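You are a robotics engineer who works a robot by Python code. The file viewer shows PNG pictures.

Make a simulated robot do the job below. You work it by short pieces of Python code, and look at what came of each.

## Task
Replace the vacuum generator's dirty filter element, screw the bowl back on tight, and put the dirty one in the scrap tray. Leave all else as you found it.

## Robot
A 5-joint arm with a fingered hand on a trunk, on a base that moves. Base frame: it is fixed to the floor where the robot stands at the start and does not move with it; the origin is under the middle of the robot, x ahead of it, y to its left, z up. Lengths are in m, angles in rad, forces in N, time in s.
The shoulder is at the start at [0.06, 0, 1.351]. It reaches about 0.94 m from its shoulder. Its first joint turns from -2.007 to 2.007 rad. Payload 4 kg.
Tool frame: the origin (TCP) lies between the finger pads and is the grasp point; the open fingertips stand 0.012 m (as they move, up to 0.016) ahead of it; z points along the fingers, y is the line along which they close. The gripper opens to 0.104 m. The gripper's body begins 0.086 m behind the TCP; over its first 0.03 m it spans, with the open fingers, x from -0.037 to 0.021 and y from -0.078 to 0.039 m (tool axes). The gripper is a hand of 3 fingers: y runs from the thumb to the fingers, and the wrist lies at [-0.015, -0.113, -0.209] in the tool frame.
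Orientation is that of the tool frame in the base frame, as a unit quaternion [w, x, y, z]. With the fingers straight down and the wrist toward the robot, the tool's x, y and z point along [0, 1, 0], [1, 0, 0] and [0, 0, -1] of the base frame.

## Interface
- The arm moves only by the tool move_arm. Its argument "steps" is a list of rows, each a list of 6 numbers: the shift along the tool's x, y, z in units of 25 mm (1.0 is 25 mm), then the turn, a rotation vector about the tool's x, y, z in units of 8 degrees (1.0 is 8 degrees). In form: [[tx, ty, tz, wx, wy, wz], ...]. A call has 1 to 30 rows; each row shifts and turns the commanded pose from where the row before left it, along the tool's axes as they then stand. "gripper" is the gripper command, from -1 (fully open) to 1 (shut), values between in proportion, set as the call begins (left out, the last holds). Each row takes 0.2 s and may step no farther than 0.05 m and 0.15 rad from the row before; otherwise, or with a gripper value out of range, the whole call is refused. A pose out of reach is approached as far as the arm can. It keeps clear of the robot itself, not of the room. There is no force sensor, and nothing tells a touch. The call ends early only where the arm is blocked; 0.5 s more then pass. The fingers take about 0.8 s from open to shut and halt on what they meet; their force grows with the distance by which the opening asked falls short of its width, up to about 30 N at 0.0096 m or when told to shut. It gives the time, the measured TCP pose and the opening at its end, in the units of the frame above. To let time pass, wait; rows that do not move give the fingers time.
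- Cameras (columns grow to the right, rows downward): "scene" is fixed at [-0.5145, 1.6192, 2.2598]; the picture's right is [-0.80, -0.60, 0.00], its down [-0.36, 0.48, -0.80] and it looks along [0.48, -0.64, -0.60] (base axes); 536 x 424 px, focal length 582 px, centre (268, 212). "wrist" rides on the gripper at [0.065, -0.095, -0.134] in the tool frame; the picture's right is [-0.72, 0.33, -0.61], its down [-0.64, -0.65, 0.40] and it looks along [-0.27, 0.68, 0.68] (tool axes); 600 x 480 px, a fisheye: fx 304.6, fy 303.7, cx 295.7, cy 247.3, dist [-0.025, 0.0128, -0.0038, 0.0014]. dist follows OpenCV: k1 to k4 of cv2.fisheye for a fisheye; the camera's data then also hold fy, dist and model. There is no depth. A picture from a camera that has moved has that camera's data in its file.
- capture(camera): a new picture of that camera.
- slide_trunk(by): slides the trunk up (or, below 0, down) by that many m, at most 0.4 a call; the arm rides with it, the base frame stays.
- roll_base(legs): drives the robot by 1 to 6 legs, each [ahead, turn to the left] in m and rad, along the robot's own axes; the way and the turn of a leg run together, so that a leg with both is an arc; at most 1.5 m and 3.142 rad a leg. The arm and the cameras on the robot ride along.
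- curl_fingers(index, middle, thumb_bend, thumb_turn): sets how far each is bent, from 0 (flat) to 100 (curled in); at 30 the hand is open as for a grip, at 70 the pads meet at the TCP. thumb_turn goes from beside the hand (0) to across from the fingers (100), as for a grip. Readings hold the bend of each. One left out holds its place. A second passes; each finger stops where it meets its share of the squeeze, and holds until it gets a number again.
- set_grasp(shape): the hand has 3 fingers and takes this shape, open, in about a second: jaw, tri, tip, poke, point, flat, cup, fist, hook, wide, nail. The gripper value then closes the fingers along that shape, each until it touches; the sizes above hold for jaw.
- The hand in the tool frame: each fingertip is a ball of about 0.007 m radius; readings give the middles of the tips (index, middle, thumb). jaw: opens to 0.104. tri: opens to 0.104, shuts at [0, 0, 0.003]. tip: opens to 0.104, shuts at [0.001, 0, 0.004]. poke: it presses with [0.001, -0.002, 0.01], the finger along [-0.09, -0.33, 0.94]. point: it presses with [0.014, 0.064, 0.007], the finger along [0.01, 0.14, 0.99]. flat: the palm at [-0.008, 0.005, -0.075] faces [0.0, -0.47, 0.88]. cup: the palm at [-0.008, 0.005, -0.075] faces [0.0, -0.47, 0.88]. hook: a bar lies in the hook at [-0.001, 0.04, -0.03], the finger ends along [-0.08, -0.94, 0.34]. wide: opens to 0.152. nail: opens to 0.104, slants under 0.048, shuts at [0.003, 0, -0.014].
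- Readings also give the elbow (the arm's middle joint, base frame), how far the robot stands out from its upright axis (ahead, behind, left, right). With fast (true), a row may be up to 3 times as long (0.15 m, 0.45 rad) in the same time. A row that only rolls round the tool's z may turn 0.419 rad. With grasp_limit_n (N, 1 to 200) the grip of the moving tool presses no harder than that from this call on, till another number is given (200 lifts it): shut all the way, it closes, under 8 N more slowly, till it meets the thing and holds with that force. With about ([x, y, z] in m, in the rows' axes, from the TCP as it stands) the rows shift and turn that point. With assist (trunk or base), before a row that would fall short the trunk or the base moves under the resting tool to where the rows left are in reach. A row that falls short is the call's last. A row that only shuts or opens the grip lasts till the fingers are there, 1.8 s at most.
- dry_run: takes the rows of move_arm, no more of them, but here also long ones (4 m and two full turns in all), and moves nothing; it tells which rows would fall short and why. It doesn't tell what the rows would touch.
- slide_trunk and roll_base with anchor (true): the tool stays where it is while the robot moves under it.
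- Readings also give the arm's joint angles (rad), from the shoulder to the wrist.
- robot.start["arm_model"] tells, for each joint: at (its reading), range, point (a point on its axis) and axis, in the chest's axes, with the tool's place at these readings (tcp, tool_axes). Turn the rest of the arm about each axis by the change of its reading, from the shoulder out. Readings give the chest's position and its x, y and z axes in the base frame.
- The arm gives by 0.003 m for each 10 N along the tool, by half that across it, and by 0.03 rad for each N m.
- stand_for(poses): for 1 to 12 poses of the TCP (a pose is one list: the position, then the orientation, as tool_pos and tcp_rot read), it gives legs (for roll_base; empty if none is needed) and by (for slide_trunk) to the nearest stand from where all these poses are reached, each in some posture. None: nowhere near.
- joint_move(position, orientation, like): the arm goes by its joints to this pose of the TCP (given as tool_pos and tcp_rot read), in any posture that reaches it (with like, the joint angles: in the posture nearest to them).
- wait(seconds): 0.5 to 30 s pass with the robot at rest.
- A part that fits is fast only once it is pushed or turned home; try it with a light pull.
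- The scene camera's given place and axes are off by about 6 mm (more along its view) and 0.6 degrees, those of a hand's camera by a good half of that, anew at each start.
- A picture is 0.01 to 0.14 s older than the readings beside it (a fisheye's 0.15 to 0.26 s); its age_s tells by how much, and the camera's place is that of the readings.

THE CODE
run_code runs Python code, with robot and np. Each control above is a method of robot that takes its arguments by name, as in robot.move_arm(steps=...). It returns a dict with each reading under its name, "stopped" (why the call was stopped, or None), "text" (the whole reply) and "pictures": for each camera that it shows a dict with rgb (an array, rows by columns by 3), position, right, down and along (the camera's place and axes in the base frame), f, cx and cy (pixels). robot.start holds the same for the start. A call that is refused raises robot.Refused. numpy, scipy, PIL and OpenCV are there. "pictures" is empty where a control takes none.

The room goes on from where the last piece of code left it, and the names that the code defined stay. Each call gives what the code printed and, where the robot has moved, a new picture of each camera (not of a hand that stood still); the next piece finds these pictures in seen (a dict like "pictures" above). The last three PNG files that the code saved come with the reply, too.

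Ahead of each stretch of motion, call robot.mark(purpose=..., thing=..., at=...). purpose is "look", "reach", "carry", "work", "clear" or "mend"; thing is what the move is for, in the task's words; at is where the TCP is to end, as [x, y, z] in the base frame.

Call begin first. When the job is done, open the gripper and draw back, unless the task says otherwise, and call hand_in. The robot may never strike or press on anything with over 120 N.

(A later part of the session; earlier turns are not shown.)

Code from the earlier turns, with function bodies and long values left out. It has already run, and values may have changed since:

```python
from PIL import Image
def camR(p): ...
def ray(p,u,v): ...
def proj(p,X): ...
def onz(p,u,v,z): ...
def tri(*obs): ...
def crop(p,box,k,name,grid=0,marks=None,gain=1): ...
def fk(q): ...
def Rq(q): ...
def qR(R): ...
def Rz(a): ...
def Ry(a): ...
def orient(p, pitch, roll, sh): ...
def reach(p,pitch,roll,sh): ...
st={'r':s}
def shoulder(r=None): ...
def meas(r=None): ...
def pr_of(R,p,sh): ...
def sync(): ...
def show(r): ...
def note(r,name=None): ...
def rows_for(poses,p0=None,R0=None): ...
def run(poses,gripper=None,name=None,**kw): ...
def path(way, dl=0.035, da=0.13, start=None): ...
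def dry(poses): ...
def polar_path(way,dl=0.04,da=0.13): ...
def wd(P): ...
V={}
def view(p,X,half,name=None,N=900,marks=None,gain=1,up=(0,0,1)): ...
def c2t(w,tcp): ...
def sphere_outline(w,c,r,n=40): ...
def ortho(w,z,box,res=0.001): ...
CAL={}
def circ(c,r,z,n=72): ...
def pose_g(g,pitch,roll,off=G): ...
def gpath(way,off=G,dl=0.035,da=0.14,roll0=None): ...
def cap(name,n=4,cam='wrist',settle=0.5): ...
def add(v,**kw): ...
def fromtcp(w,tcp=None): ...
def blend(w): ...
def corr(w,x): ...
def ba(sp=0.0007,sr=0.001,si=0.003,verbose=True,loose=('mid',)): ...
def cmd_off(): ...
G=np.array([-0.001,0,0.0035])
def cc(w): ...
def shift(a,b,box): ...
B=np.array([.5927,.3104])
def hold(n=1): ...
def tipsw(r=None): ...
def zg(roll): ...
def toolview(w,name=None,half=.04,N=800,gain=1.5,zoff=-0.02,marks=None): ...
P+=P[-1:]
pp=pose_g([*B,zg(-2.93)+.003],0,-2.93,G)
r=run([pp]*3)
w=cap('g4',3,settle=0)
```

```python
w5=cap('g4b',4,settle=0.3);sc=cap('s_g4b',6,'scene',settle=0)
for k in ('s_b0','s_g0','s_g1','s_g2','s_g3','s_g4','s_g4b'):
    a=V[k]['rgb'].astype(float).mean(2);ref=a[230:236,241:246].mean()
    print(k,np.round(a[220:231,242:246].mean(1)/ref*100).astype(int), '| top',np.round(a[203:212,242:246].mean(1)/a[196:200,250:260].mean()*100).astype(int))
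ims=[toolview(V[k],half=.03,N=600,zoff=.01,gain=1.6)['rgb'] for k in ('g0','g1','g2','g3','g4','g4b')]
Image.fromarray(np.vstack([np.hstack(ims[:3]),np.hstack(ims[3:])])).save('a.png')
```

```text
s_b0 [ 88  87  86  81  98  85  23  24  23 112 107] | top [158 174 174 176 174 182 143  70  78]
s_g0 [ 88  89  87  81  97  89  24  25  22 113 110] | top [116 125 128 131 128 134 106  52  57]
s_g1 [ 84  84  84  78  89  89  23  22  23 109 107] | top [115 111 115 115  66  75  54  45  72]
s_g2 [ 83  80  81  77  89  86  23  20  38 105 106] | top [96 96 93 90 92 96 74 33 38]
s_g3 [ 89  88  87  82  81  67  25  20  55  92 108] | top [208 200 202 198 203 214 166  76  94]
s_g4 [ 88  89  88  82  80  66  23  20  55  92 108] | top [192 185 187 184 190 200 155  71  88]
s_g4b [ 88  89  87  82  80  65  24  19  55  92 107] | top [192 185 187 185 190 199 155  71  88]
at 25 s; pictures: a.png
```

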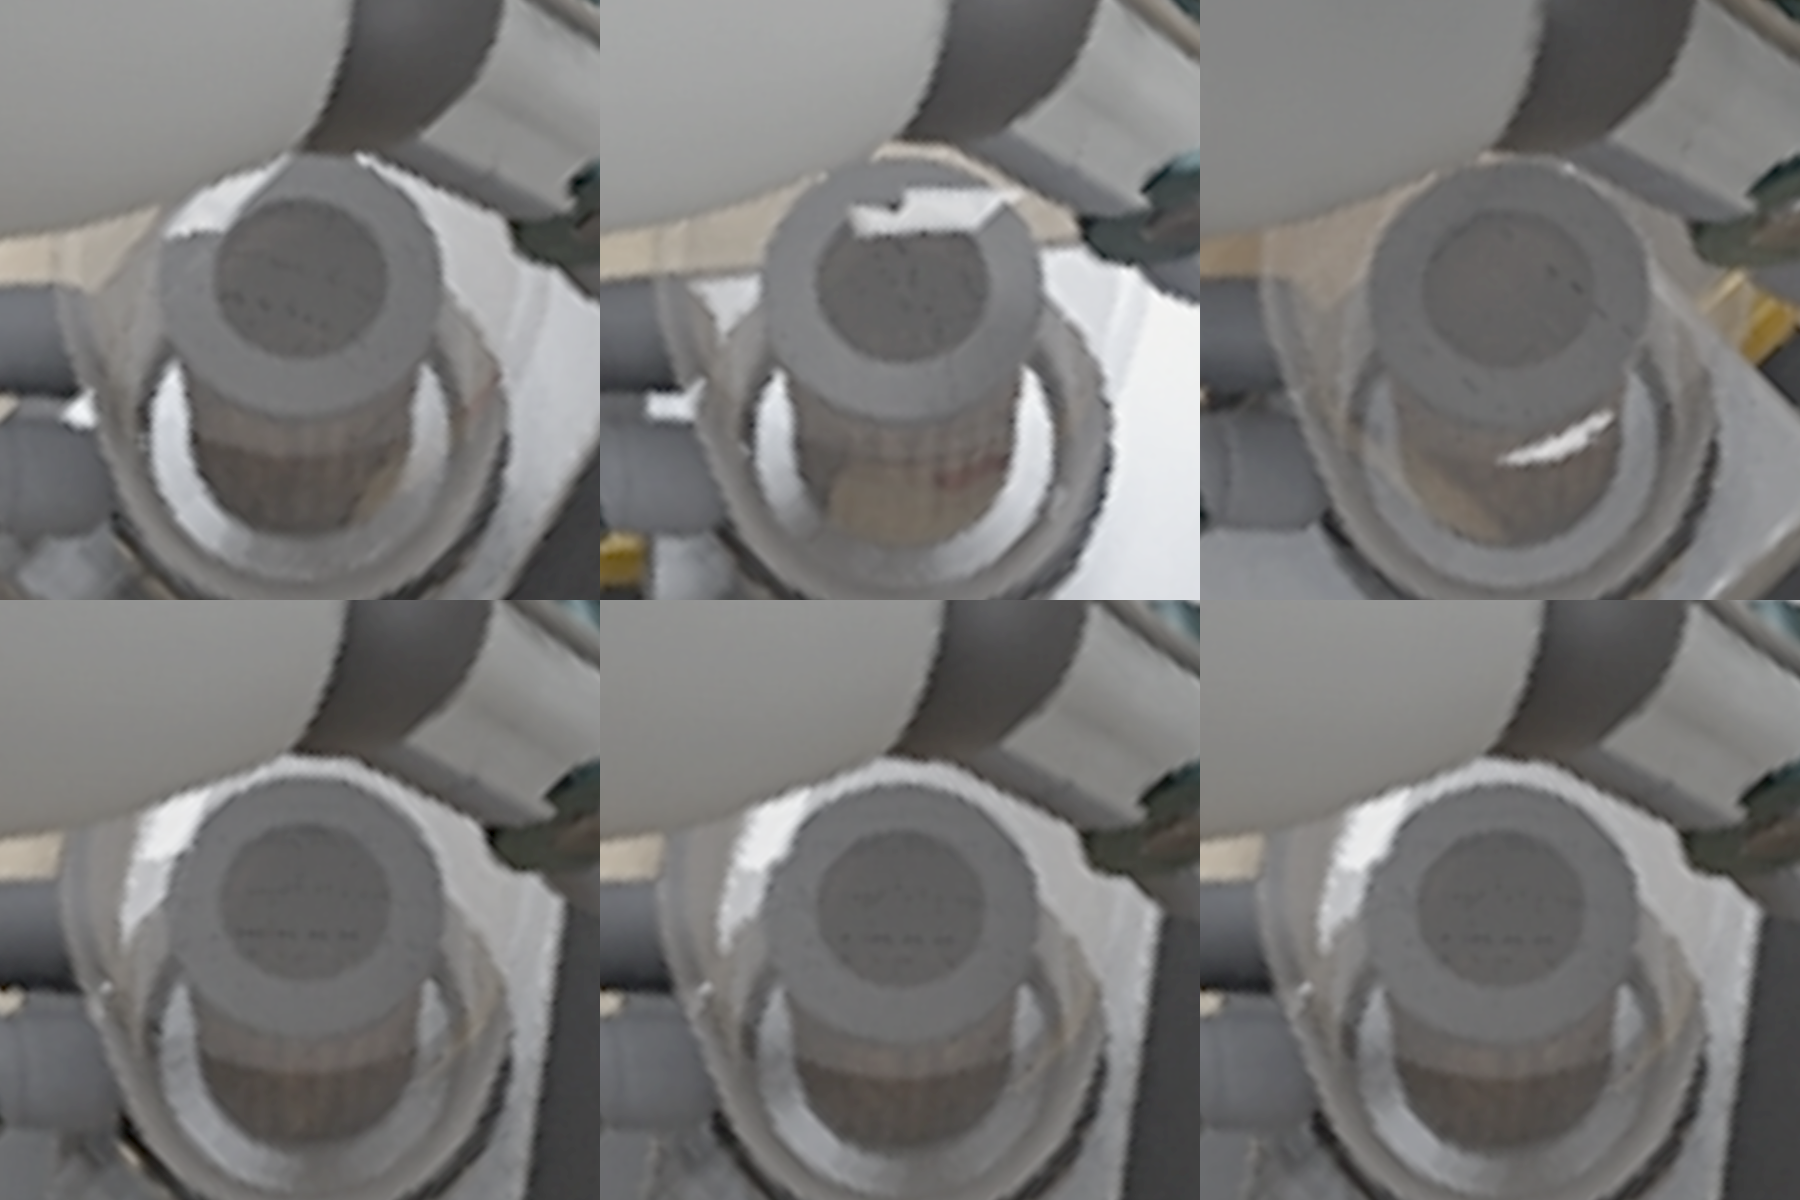

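```python
ZG=0.9565
p0=pose_g([*B,0.960],0,-2.93,G)
robot.mark(purpose='reach',thing='bowl, for the next turn',at=[float(x) for x in pose_g([*B,ZG],0,2.93,G)[0]])
st_=dict(st);st['p'],st['R']=p0
P=[p0,p0]+gpath([([*B,0.960],0,2.4),([*B,ZG],0,2.93)],off=G,da=0.147)
st.update(st_)
r=run(P,gripper=-0.62,grasp_limit_n=12)
w=cap('h0o',2,settle=0)
r=run(hold(1),gripper=1.0);print(r['fingertips']);print(tipsw())
w=cap('h0',3,settle=0);sc=cap('s_h0',3,'scene',settle=0)
Image.fromarray(np.hstack([toolview(V['g0'])['rgb'],toolview(w)['rgb']])).save('a.png')
```

```text
t 31.6 pos [0.5953, 0.3103, 0.9658] gap 0.0849 bend [38.0, 38.0, 37.0, 98.0] q [-0.572, 1.059, 0.0, 1.538, 0.0, 0.539, 0.806] stopped None
  err mm [ 0.322  -0.5971  3.0047] deg [ 0.0607 -0.239  -0.2163]
t 35.3 pos [0.5915, 0.3095, 0.9612] gap 0.0849 bend [38.0, 38.0, 37.0, 98.0] q [-0.656, 0.983, 0.0, 1.756, 0.0, 0.401, 2.936] stopped None
  err mm [-0.5981  1.3526  1.9047] deg [ 0.0866 -0.2543 -0.3053]
t 37.1 pos [0.5921, 0.3088, 0.9621] gap 0.0551 bend [49.0, 49.0, 49.0, 100.0] q [-0.658, 0.983, 0.0, 1.752, 0.0, 0.41, 2.934] stopped None
  err mm [0.0019 0.6526 2.8047] deg [-0.1411  0.1767 -0.2032]
[[0.006, 0.0343, 0.0038], [-0.0106, 0.0336, 0.0033], [-0.0003, -0.0356, 0.0028]]
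[[   0.0276 -116.7945    0.9385]
 [   0.0284 -151.266     0.9393]
 [   0.0286   48.8403    0.9812]]
at 37 s; pictures: scene, wrist, a.png
```

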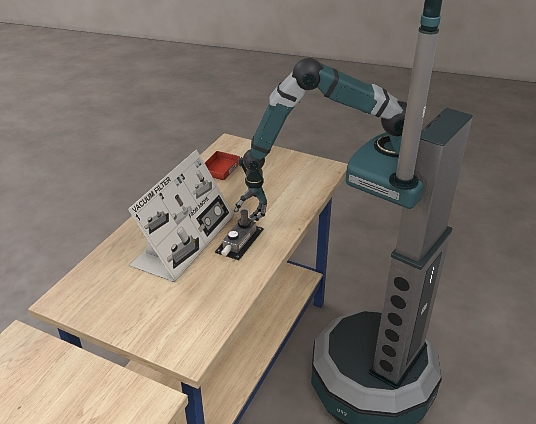

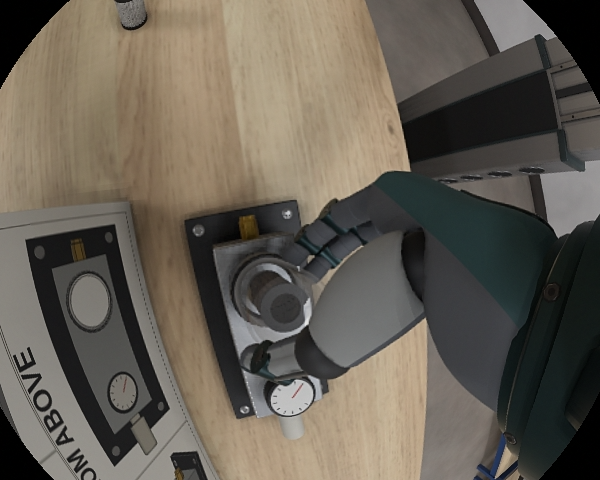

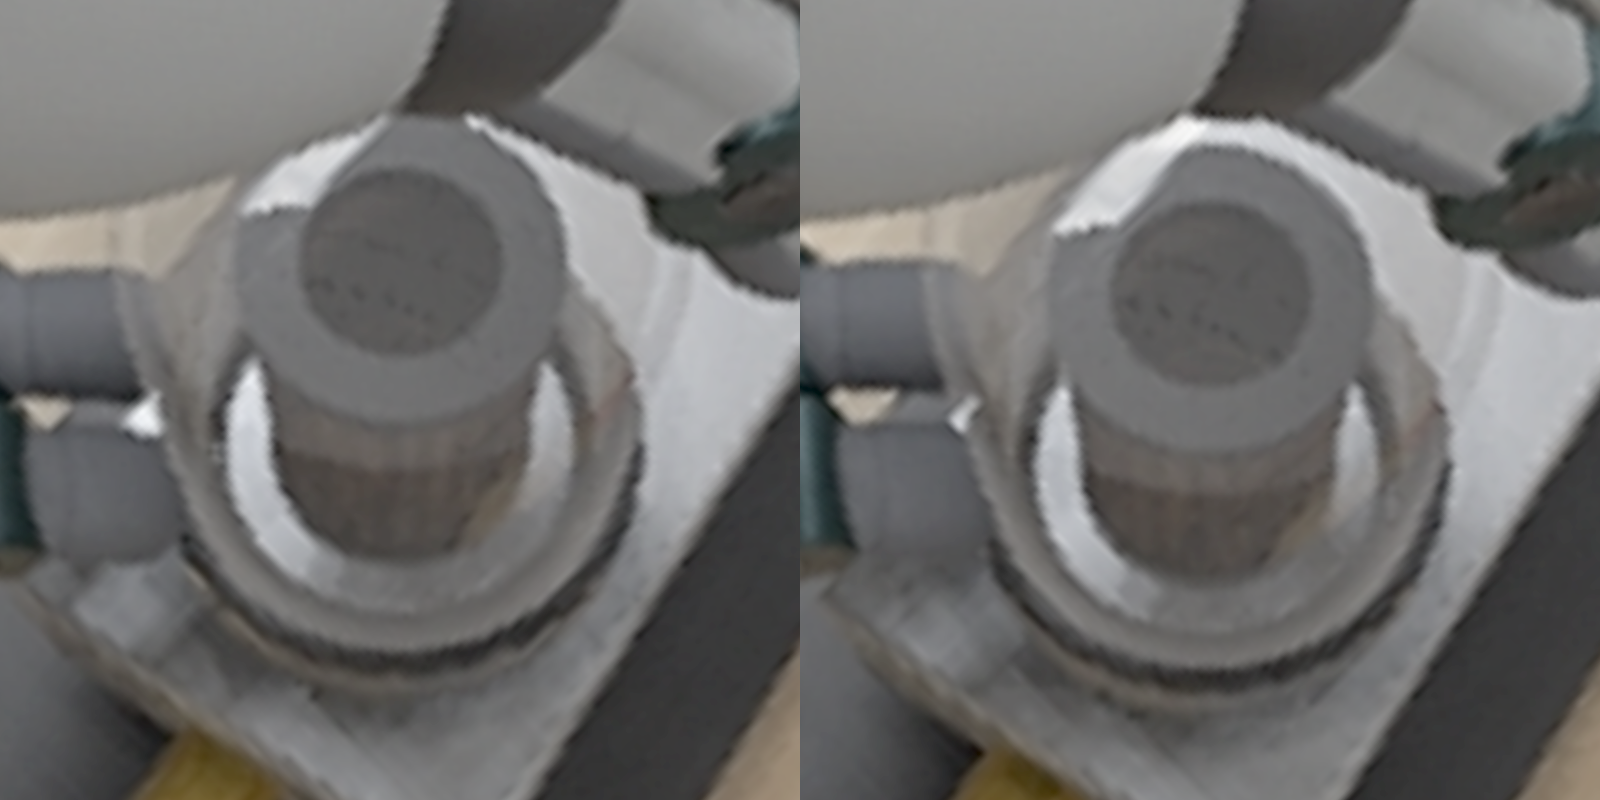

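```python
e=cmd_off();print(e*1e3)
def resync():
    e=cmd_off();st['p']=st['p']+(e[:2].mean(0)+e[2])/2-st['R']@BIAS;return e
BIAS=np.zeros(3)
resync();ZG=(st['p']+st['R']@G)[2];print(ZG)
PITCH=0.003
P=gpath([([*B,zg(0.0)+.001],0,0.0)],off=G,da=0.145);P+=P[-1:]
robot.mark(purpose='work',thing='unscrew the bowl',at=[float(x) for x in P[-1][0]])
r=run(P,grasp_limit_n=10);print(r['fingertips']);print(tipsw())
w=cap('h1',3,settle=0);sc=cap('s_h1',3,'scene',settle=0)
Image.fromarray(np.hstack([toolview(V['h0'])['rgb'],toolview(w)['rgb']])).save('a.png')
def sprof(ks):
    for k in ks:
        a=V[k]['rgb'].astype(float).mean(2);ref=a[230:236,241:246].mean()
        print(k,np.round(a[220:231,242:246].mean(1)/ref*100).astype(int))
    Image.fromarray(np.hstack([view(corr(V[k],CAL['s']),[*B,.95],.06,gain=1.2,N=500)['rgb'] for k in ks])).save('b.png')
sprof(['s_g0','s_h0','s_h1'])
```

```text
[[-0.2247  0.1823  2.8188]
 [-0.7423  0.2362  1.9982]
 [ 0.0657 -0.1038  2.9544]]
0.9591814558165196
t 42.0 pos [0.5953, 0.3107, 0.9627] gap 0.0538 bend [50.0, 49.0, 49.0, 100.0] q [-0.614, 1.103, 0.0, 1.435, 0.0, 0.593, -0.002] stopped None
  err mm [ 1.4586 -1.7332 -1.6757] deg [ 0.4095 -0.4825 -0.0603]
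[[0.006, 0.0343, 0.0038], [-0.0106, 0.0336, 0.0033], [-0.0003, -0.0356, 0.0028]]
[[   0.0281   45.0132    0.9393]
 [   0.0298   11.8728    0.9401]
 [   0.0281 -141.5534    0.9816]]
s_g0 [ 88  89  87  81  97  89  24  25  22 113 110]
s_h0 [ 89  89  88  83  81  55  26  19  55  94 109]
s_h1 [ 92  93  93  90  84  61  31  24  74  92 102]
at 42 s; pictures: scene, wrist, a.png, b.png
```

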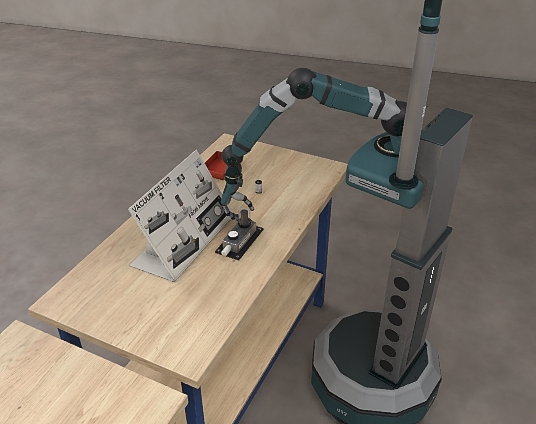

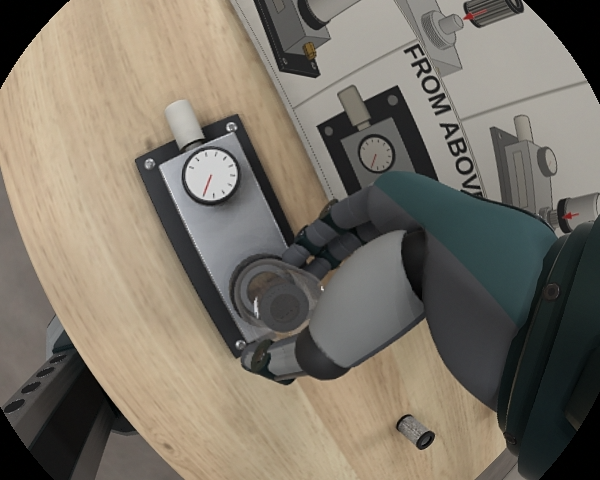

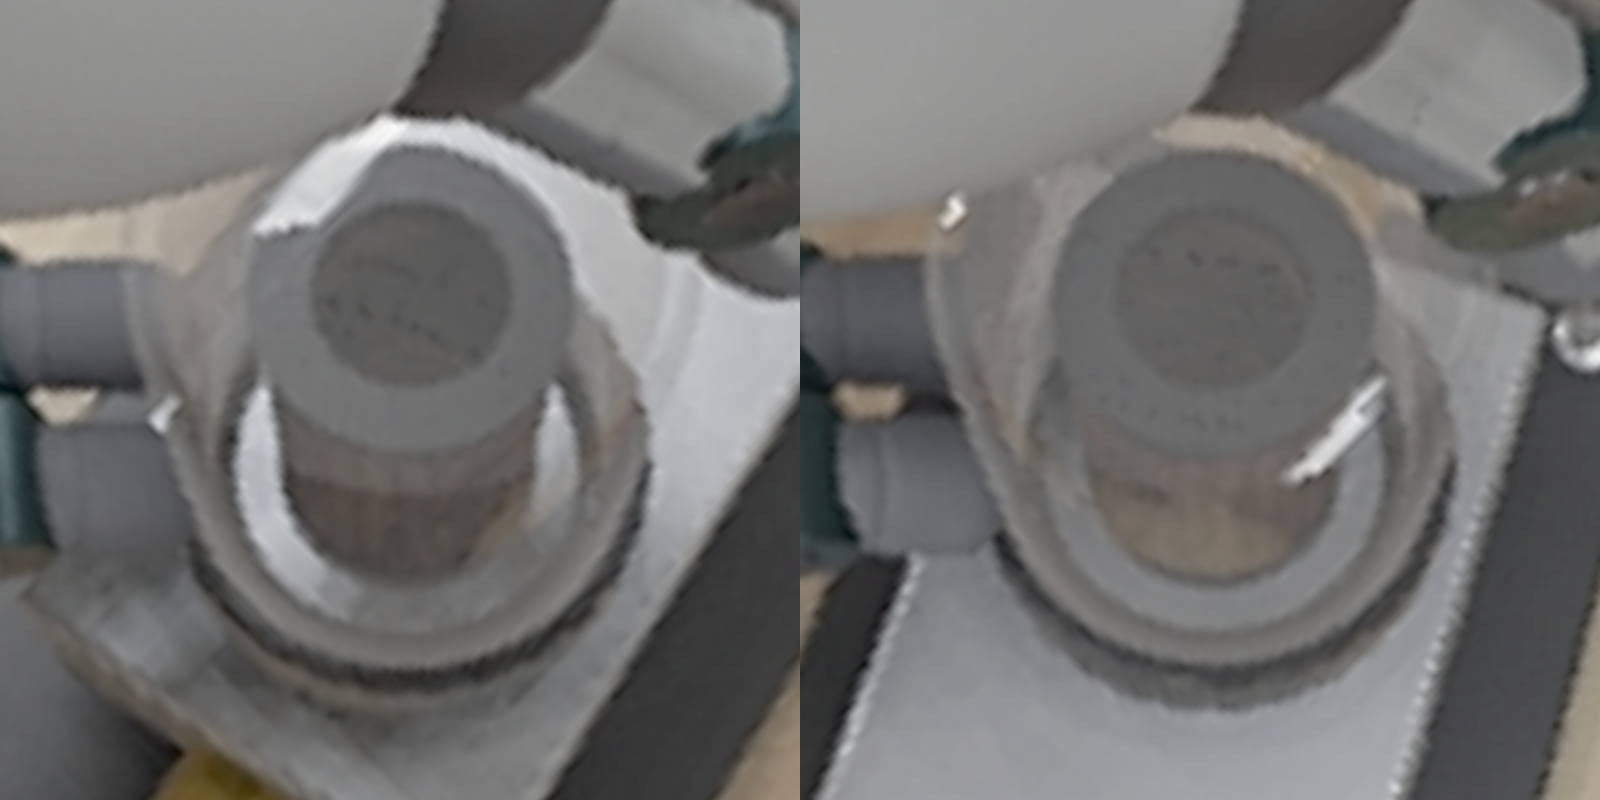

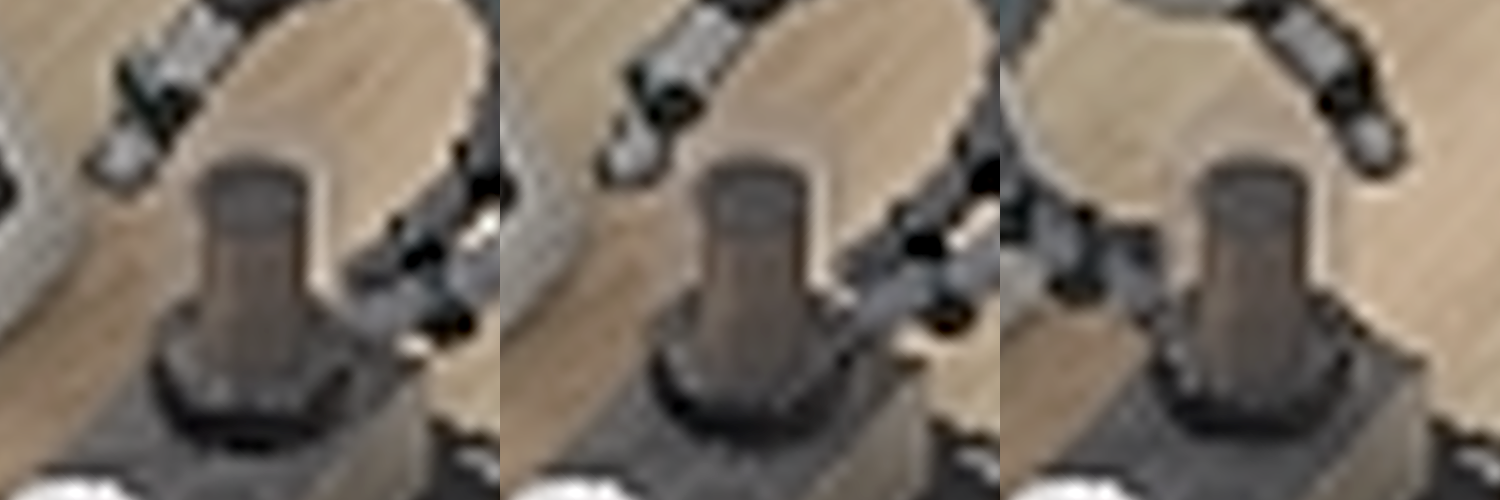

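```python
P=gpath([([*B,zg(-1.5)+.001],0,-1.5)],off=G,da=0.145);P+=P[-1:]
robot.mark(purpose='work',thing='unscrew the bowl',at=[float(x) for x in P[-1][0]])
r=run(P);print(r['fingertips']);print(tipsw())
w=cap('h2',3,settle=0);sc=cap('s_h2',3,'scene',settle=0)
Image.fromarray(np.hstack([toolview(V['h1'])['rgb'],toolview(w)['rgb']])).save('a.png')
sprof(['s_h0','s_h1','s_h2'])
```

```text
t 44.9 pos [0.5908, 0.3123, 0.9657] gap 0.0532 bend [50.0, 50.0, 49.0, 100.0] q [-0.714, 1.061, 0.0, 1.531, 0.0, 0.545, -1.503] stopped None
  err mm [0.1655 0.8183 0.6081] deg [ 0.0229 -0.1402  0.1027]
[[0.0056, 0.0331, 0.0029], [-0.0106, 0.0336, 0.0033], [0.0003, -0.0376, 0.003]]
[[  0.028  139.2931   0.9434]
 [  0.0293 106.5584   0.9428]
 [  0.0292 -54.341    0.986 ]]
s_h0 [ 89  89  88  83  81  55  26  19  55  94 109]
s_h1 [ 92  93  93  90  84  61  31  24  74  92 102]
s_h2 [118 117 113  59  76  50  39  34  84  99 110]
at 45 s; pictures: scene, wrist, a.png, b.png
```

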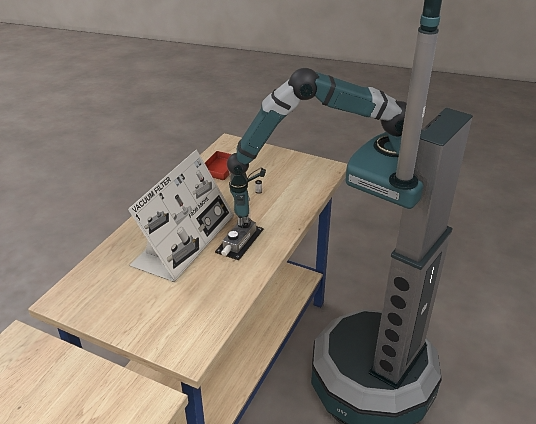

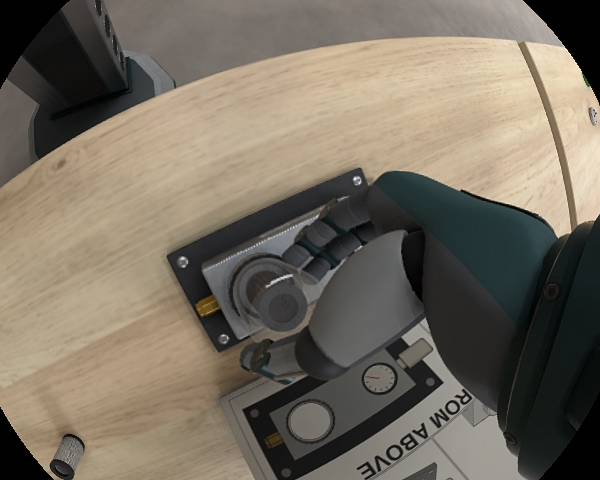

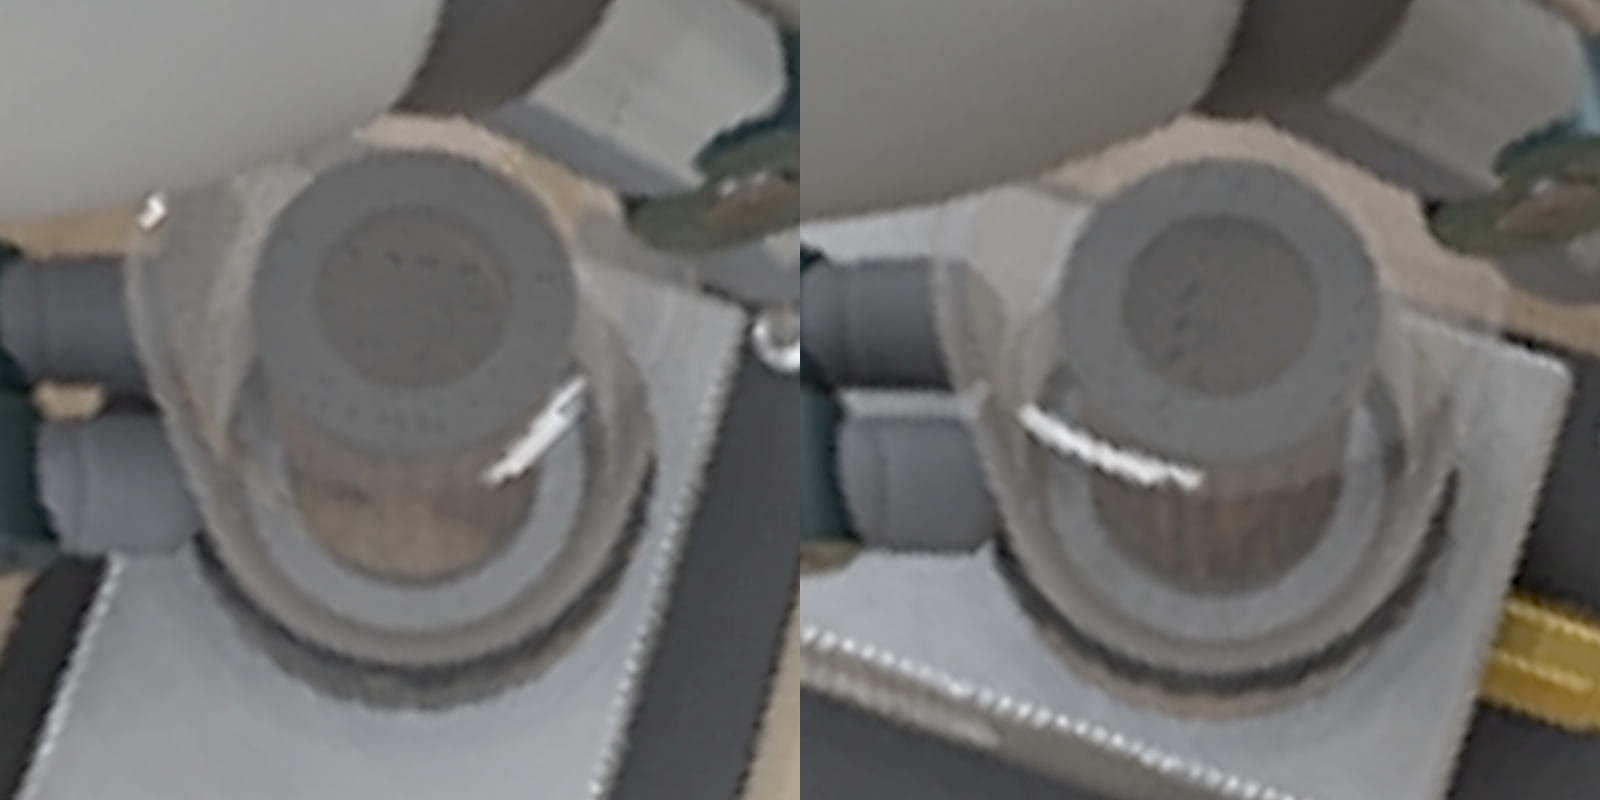

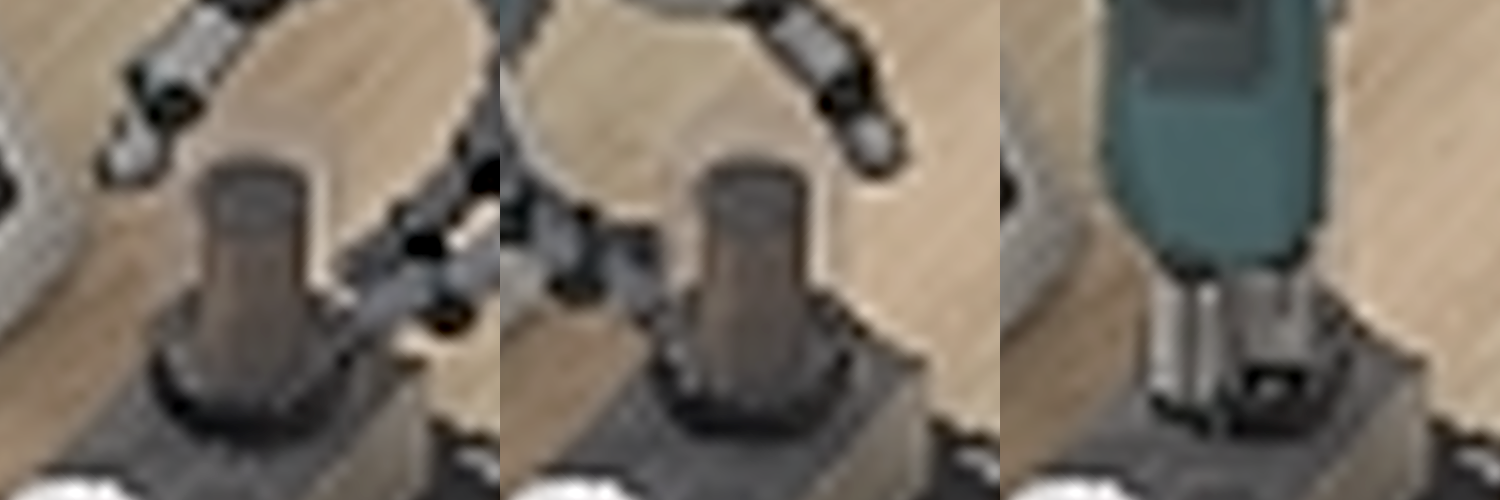

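```python
P=gpath([([*B,zg(-2.6)+.001],0,-2.6),([*B,zg(-2.93)+.004],0,-2.93)],off=G,da=0.145);P+=P[-1:]*2
robot.mark(purpose='work',thing='unscrew the bowl',at=[float(x) for x in P[-1][0]])
r=run(P);print(r['fingertips']);print(tipsw())
w=cap('h3',3,settle=0);sc=cap('s_h3',3,'scene',settle=0)
Image.fromarray(np.hstack([toolview(V['g3'])['rgb'],toolview(w)['rgb']])).save('a.png')
sprof(['s_g0','s_g3','s_h3'])
```

```text
t 47.9 pos [0.59, 0.3086, 0.9693] gap 0.0522 bend [50.0, 49.0, 51.0, 100.0] q [-0.688, 0.97, 0.0, 1.74, 0.0, 0.433, -2.925] stopped None
  err mm [-1.2801  0.0494  0.5253] deg [-0.2509  0.1476 -0.1643]
[[0.0059, 0.0347, 0.0043], [-0.0106, 0.0336, 0.0033], [-0.0011, -0.0338, 0.0033]]
[[   0.0292 -140.4986    0.9451]
 [   0.0299 -172.9025    0.9465]
 [   0.0258   28.6205    0.9869]]
s_g0 [ 88  89  87  81  97  89  24  25  22 113 110]
s_g3 [ 89  88  87  82  81  67  25  20  55  92 108]
s_h3 [ 85  86  86  84  68  36  28  19  84  95 104]
at 48 s; pictures: scene, wrist, a.png, b.png
```

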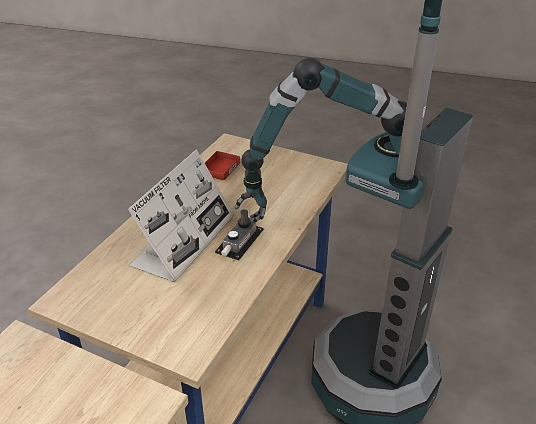

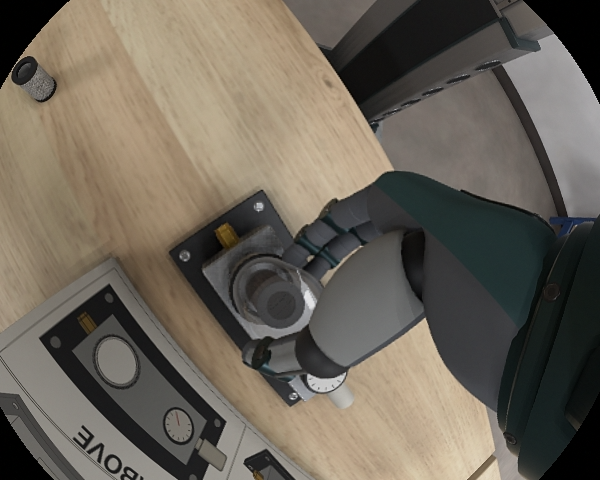

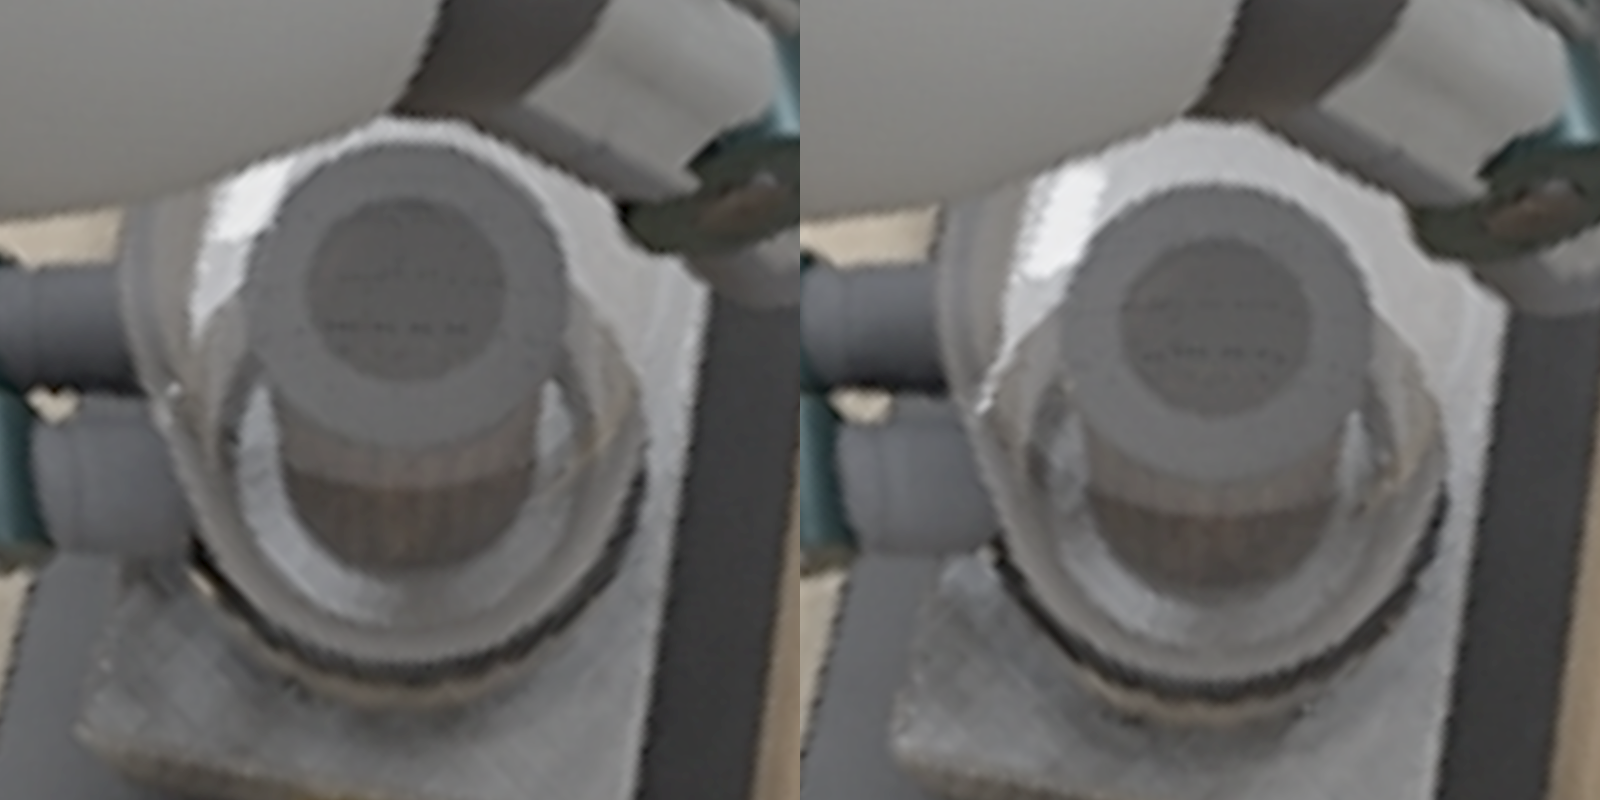

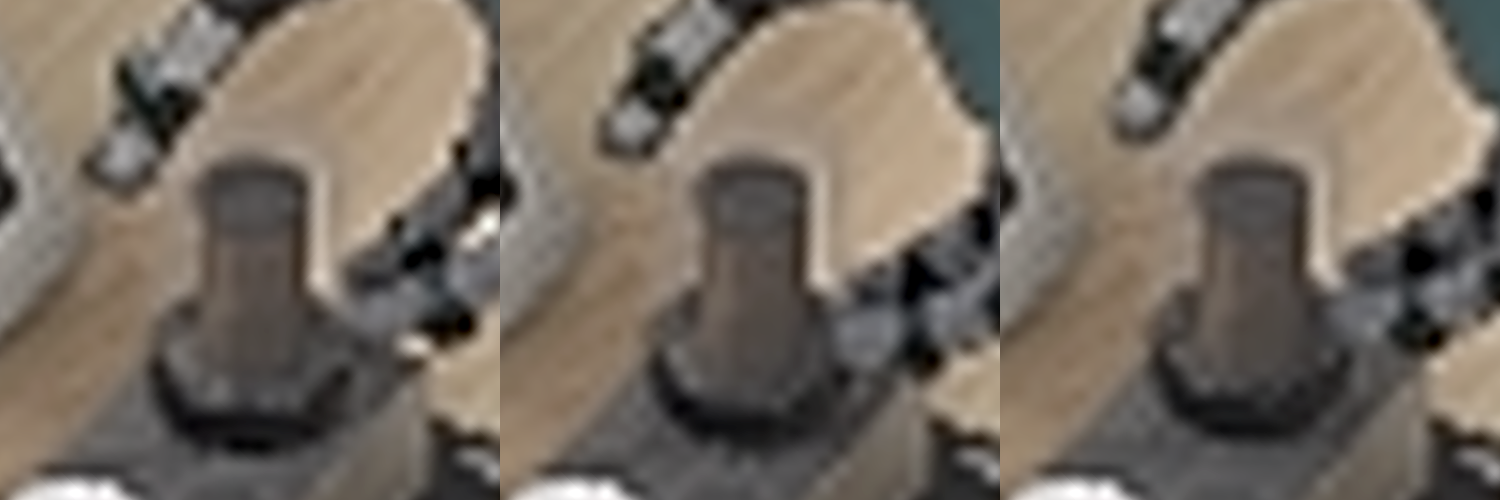

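```python
def rewind(r0,r1,z1,grip=-0.62,zmid=None):
    g=st['p']+st['R']@G;P=hold(2)
    zm=g[2] if zmid is None else zmid
    P+=gpath([([*B,zm],0,r0+(r1-r0)*0.3),([*B,z1],0,r1)],off=G,da=0.147)
    return run(P,gripper=grip)
resync();ZG=0.9595
robot.mark(purpose='reach',thing='bowl, for the next turn',at=[float(x) for x in pose_g([*B,ZG],0,2.93,G)[0]])
r=rewind(-2.93,2.93,ZG,zmid=0.962)
w=cap('i0o',3,settle=0.3);sc=cap('s_i0o',3,'scene',settle=0)
sprof(['s_b0','s_h3','s_i0o'])
Image.fromarray(np.hstack([toolview(V['h0o'])['rgb'],toolview(w)['rgb']])).save('a.png')
print(cmd_off()*1e3)
```

```text
t 55.1 pos [0.5946, 0.3103, 0.9639] gap 0.0863 bend [37.0, 38.0, 37.0, 98.0] q [-0.572, 1.066, 0.0, 1.531, 0.0, 0.546, 0.815] stopped None
  err mm [-0.3842 -0.5681  0.3144] deg [-0.1363  0.0683  0.072 ]
t 58.8 pos [0.5909, 0.3091, 0.9628] gap 0.0863 bend [37.0, 38.0, 37.0, 98.0] q [-0.658, 0.977, 0.0, 1.761, 0.0, 0.396, 2.937] stopped None
  err mm [-1.197   0.9523  0.5047] deg [ 0.1332 -0.2329 -0.4172]
s_b0 [ 88  87  86  81  98  85  23  24  23 112 107]
s_h3 [ 85  86  86  84  68  36  28  19  84  95 104]
s_i0o [ 87  85  85  84  72  34  30  20  85  93 104]
[[-0.355   0.0603  0.4175]
 [-0.5667  0.2099  0.8955]
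 [-1.1332 -0.0235  0.483 ]]
at 59 s; pictures: scene, wrist, b.png, a.png
```

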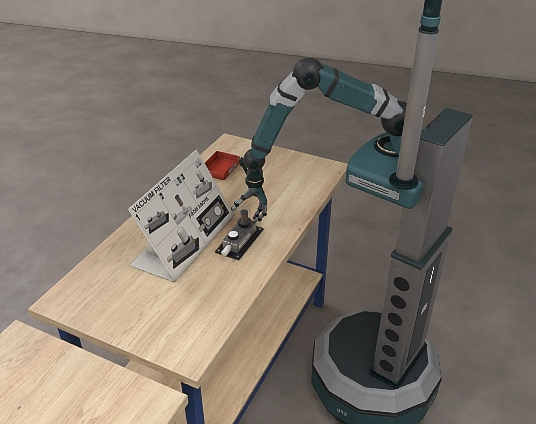

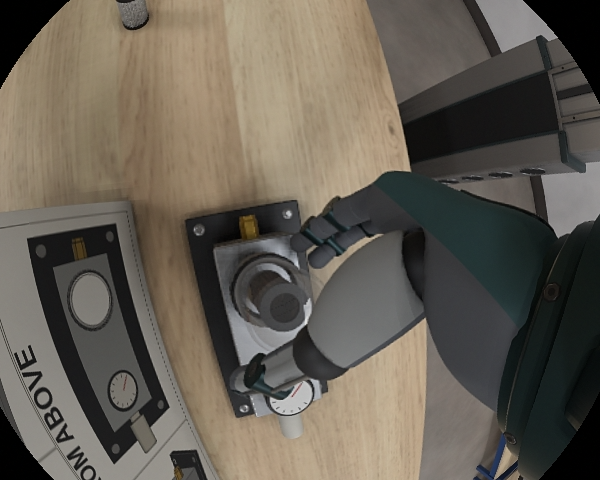

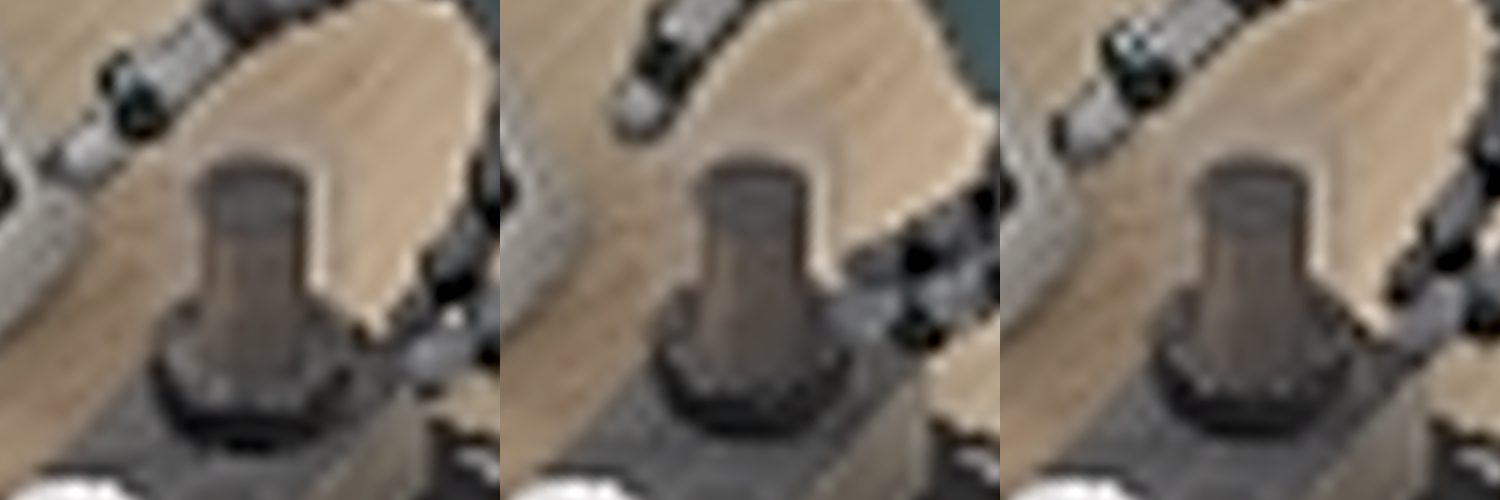

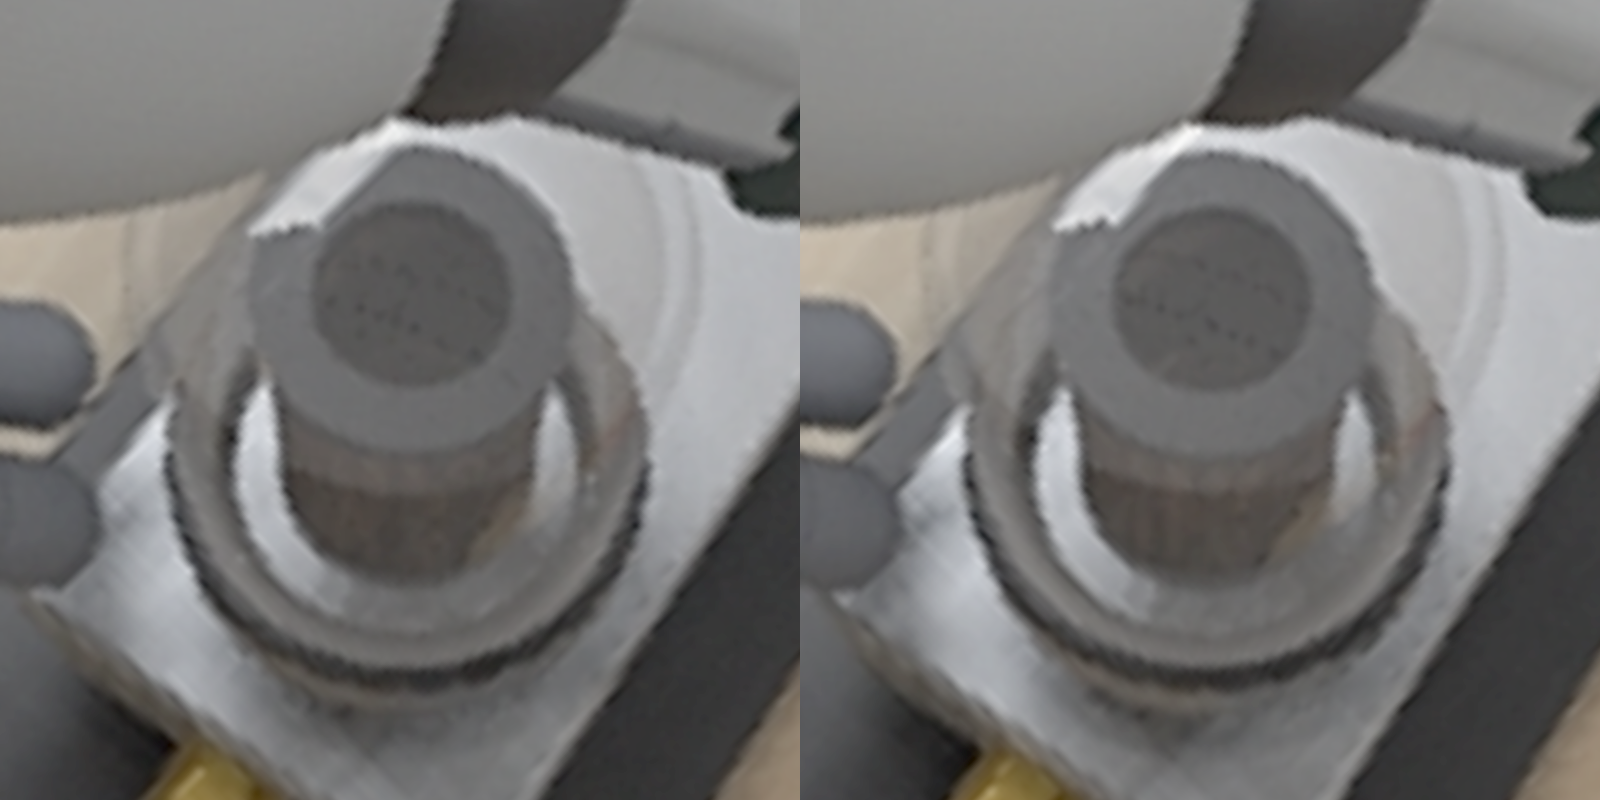

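```python
r=run(hold(1),gripper=1.0,grasp_limit_n=10);print(r['fingertips']);print(tipsw())
w=cap('i0',2,settle=0)
resync();PITCH=0.0025
P=gpath([([*B,zg(0.0)+.0015],0,0.0)],off=G,da=0.145);P+=P[-1:]
robot.mark(purpose='work',thing='unscrew the bowl',at=[float(x) for x in P[-1][0]])
r=run(P);print(r['fingertips']);print(tipsw())
w=cap('i1',3,settle=0);sc=cap('s_i1',3,'scene',settle=0)
Image.fromarray(np.hstack([toolview(V['h1'])['rgb'],toolview(w)['rgb']])).save('a.png')
sprof(['s_h1','s_i0o','s_i1'])
```

```text
t 60.5 pos [0.5908, 0.309, 0.9626] gap 0.0619 bend [47.0, 49.0, 45.0, 99.0] q [-0.656, 0.977, 0.0, 1.761, 0.0, 0.398, 2.936] stopped None
  err mm [-1.297   0.8523  0.3047] deg [ 0.124  -0.1523 -0.2434]
[[0.0061, 0.0367, 0.0039], [-0.0112, 0.0349, 0.0031], [-0.0001, -0.0407, 0.0031]]
[[   0.0297 -119.7924    0.9373]
 [   0.0306 -153.1696    0.939 ]
 [   0.032    50.5243    0.9847]]
t 65.5 pos [0.5935, 0.3123, 0.9656] gap 0.0548 bend [49.0, 49.0, 49.0, 100.0] q [-0.616, 1.101, 0.0, 1.438, 0.0, 0.593, -0.003] stopped None
  err mm [-0.3411 -0.1333  0.6389] deg [ 0.2957 -0.5456  0.3518]
[[0.0061, 0.0344, 0.0037], [-0.0107, 0.0341, 0.0032], [-0.0012, -0.0371, 0.0027]]
[[   0.0282   50.3457    0.9422]
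 [   0.029    16.1897    0.9428]
 [   0.0297 -144.1605    0.9854]]
s_h1 [ 92  93  93  90  84  61  31  24  74  92 102]
s_i0o [ 87  85  85  84  72  34  30  20  85  93 104]
s_i1 [ 90  90  90  88  86  31  29  54 119  91 105]
at 65 s; pictures: scene, wrist, a.png, b.png
```

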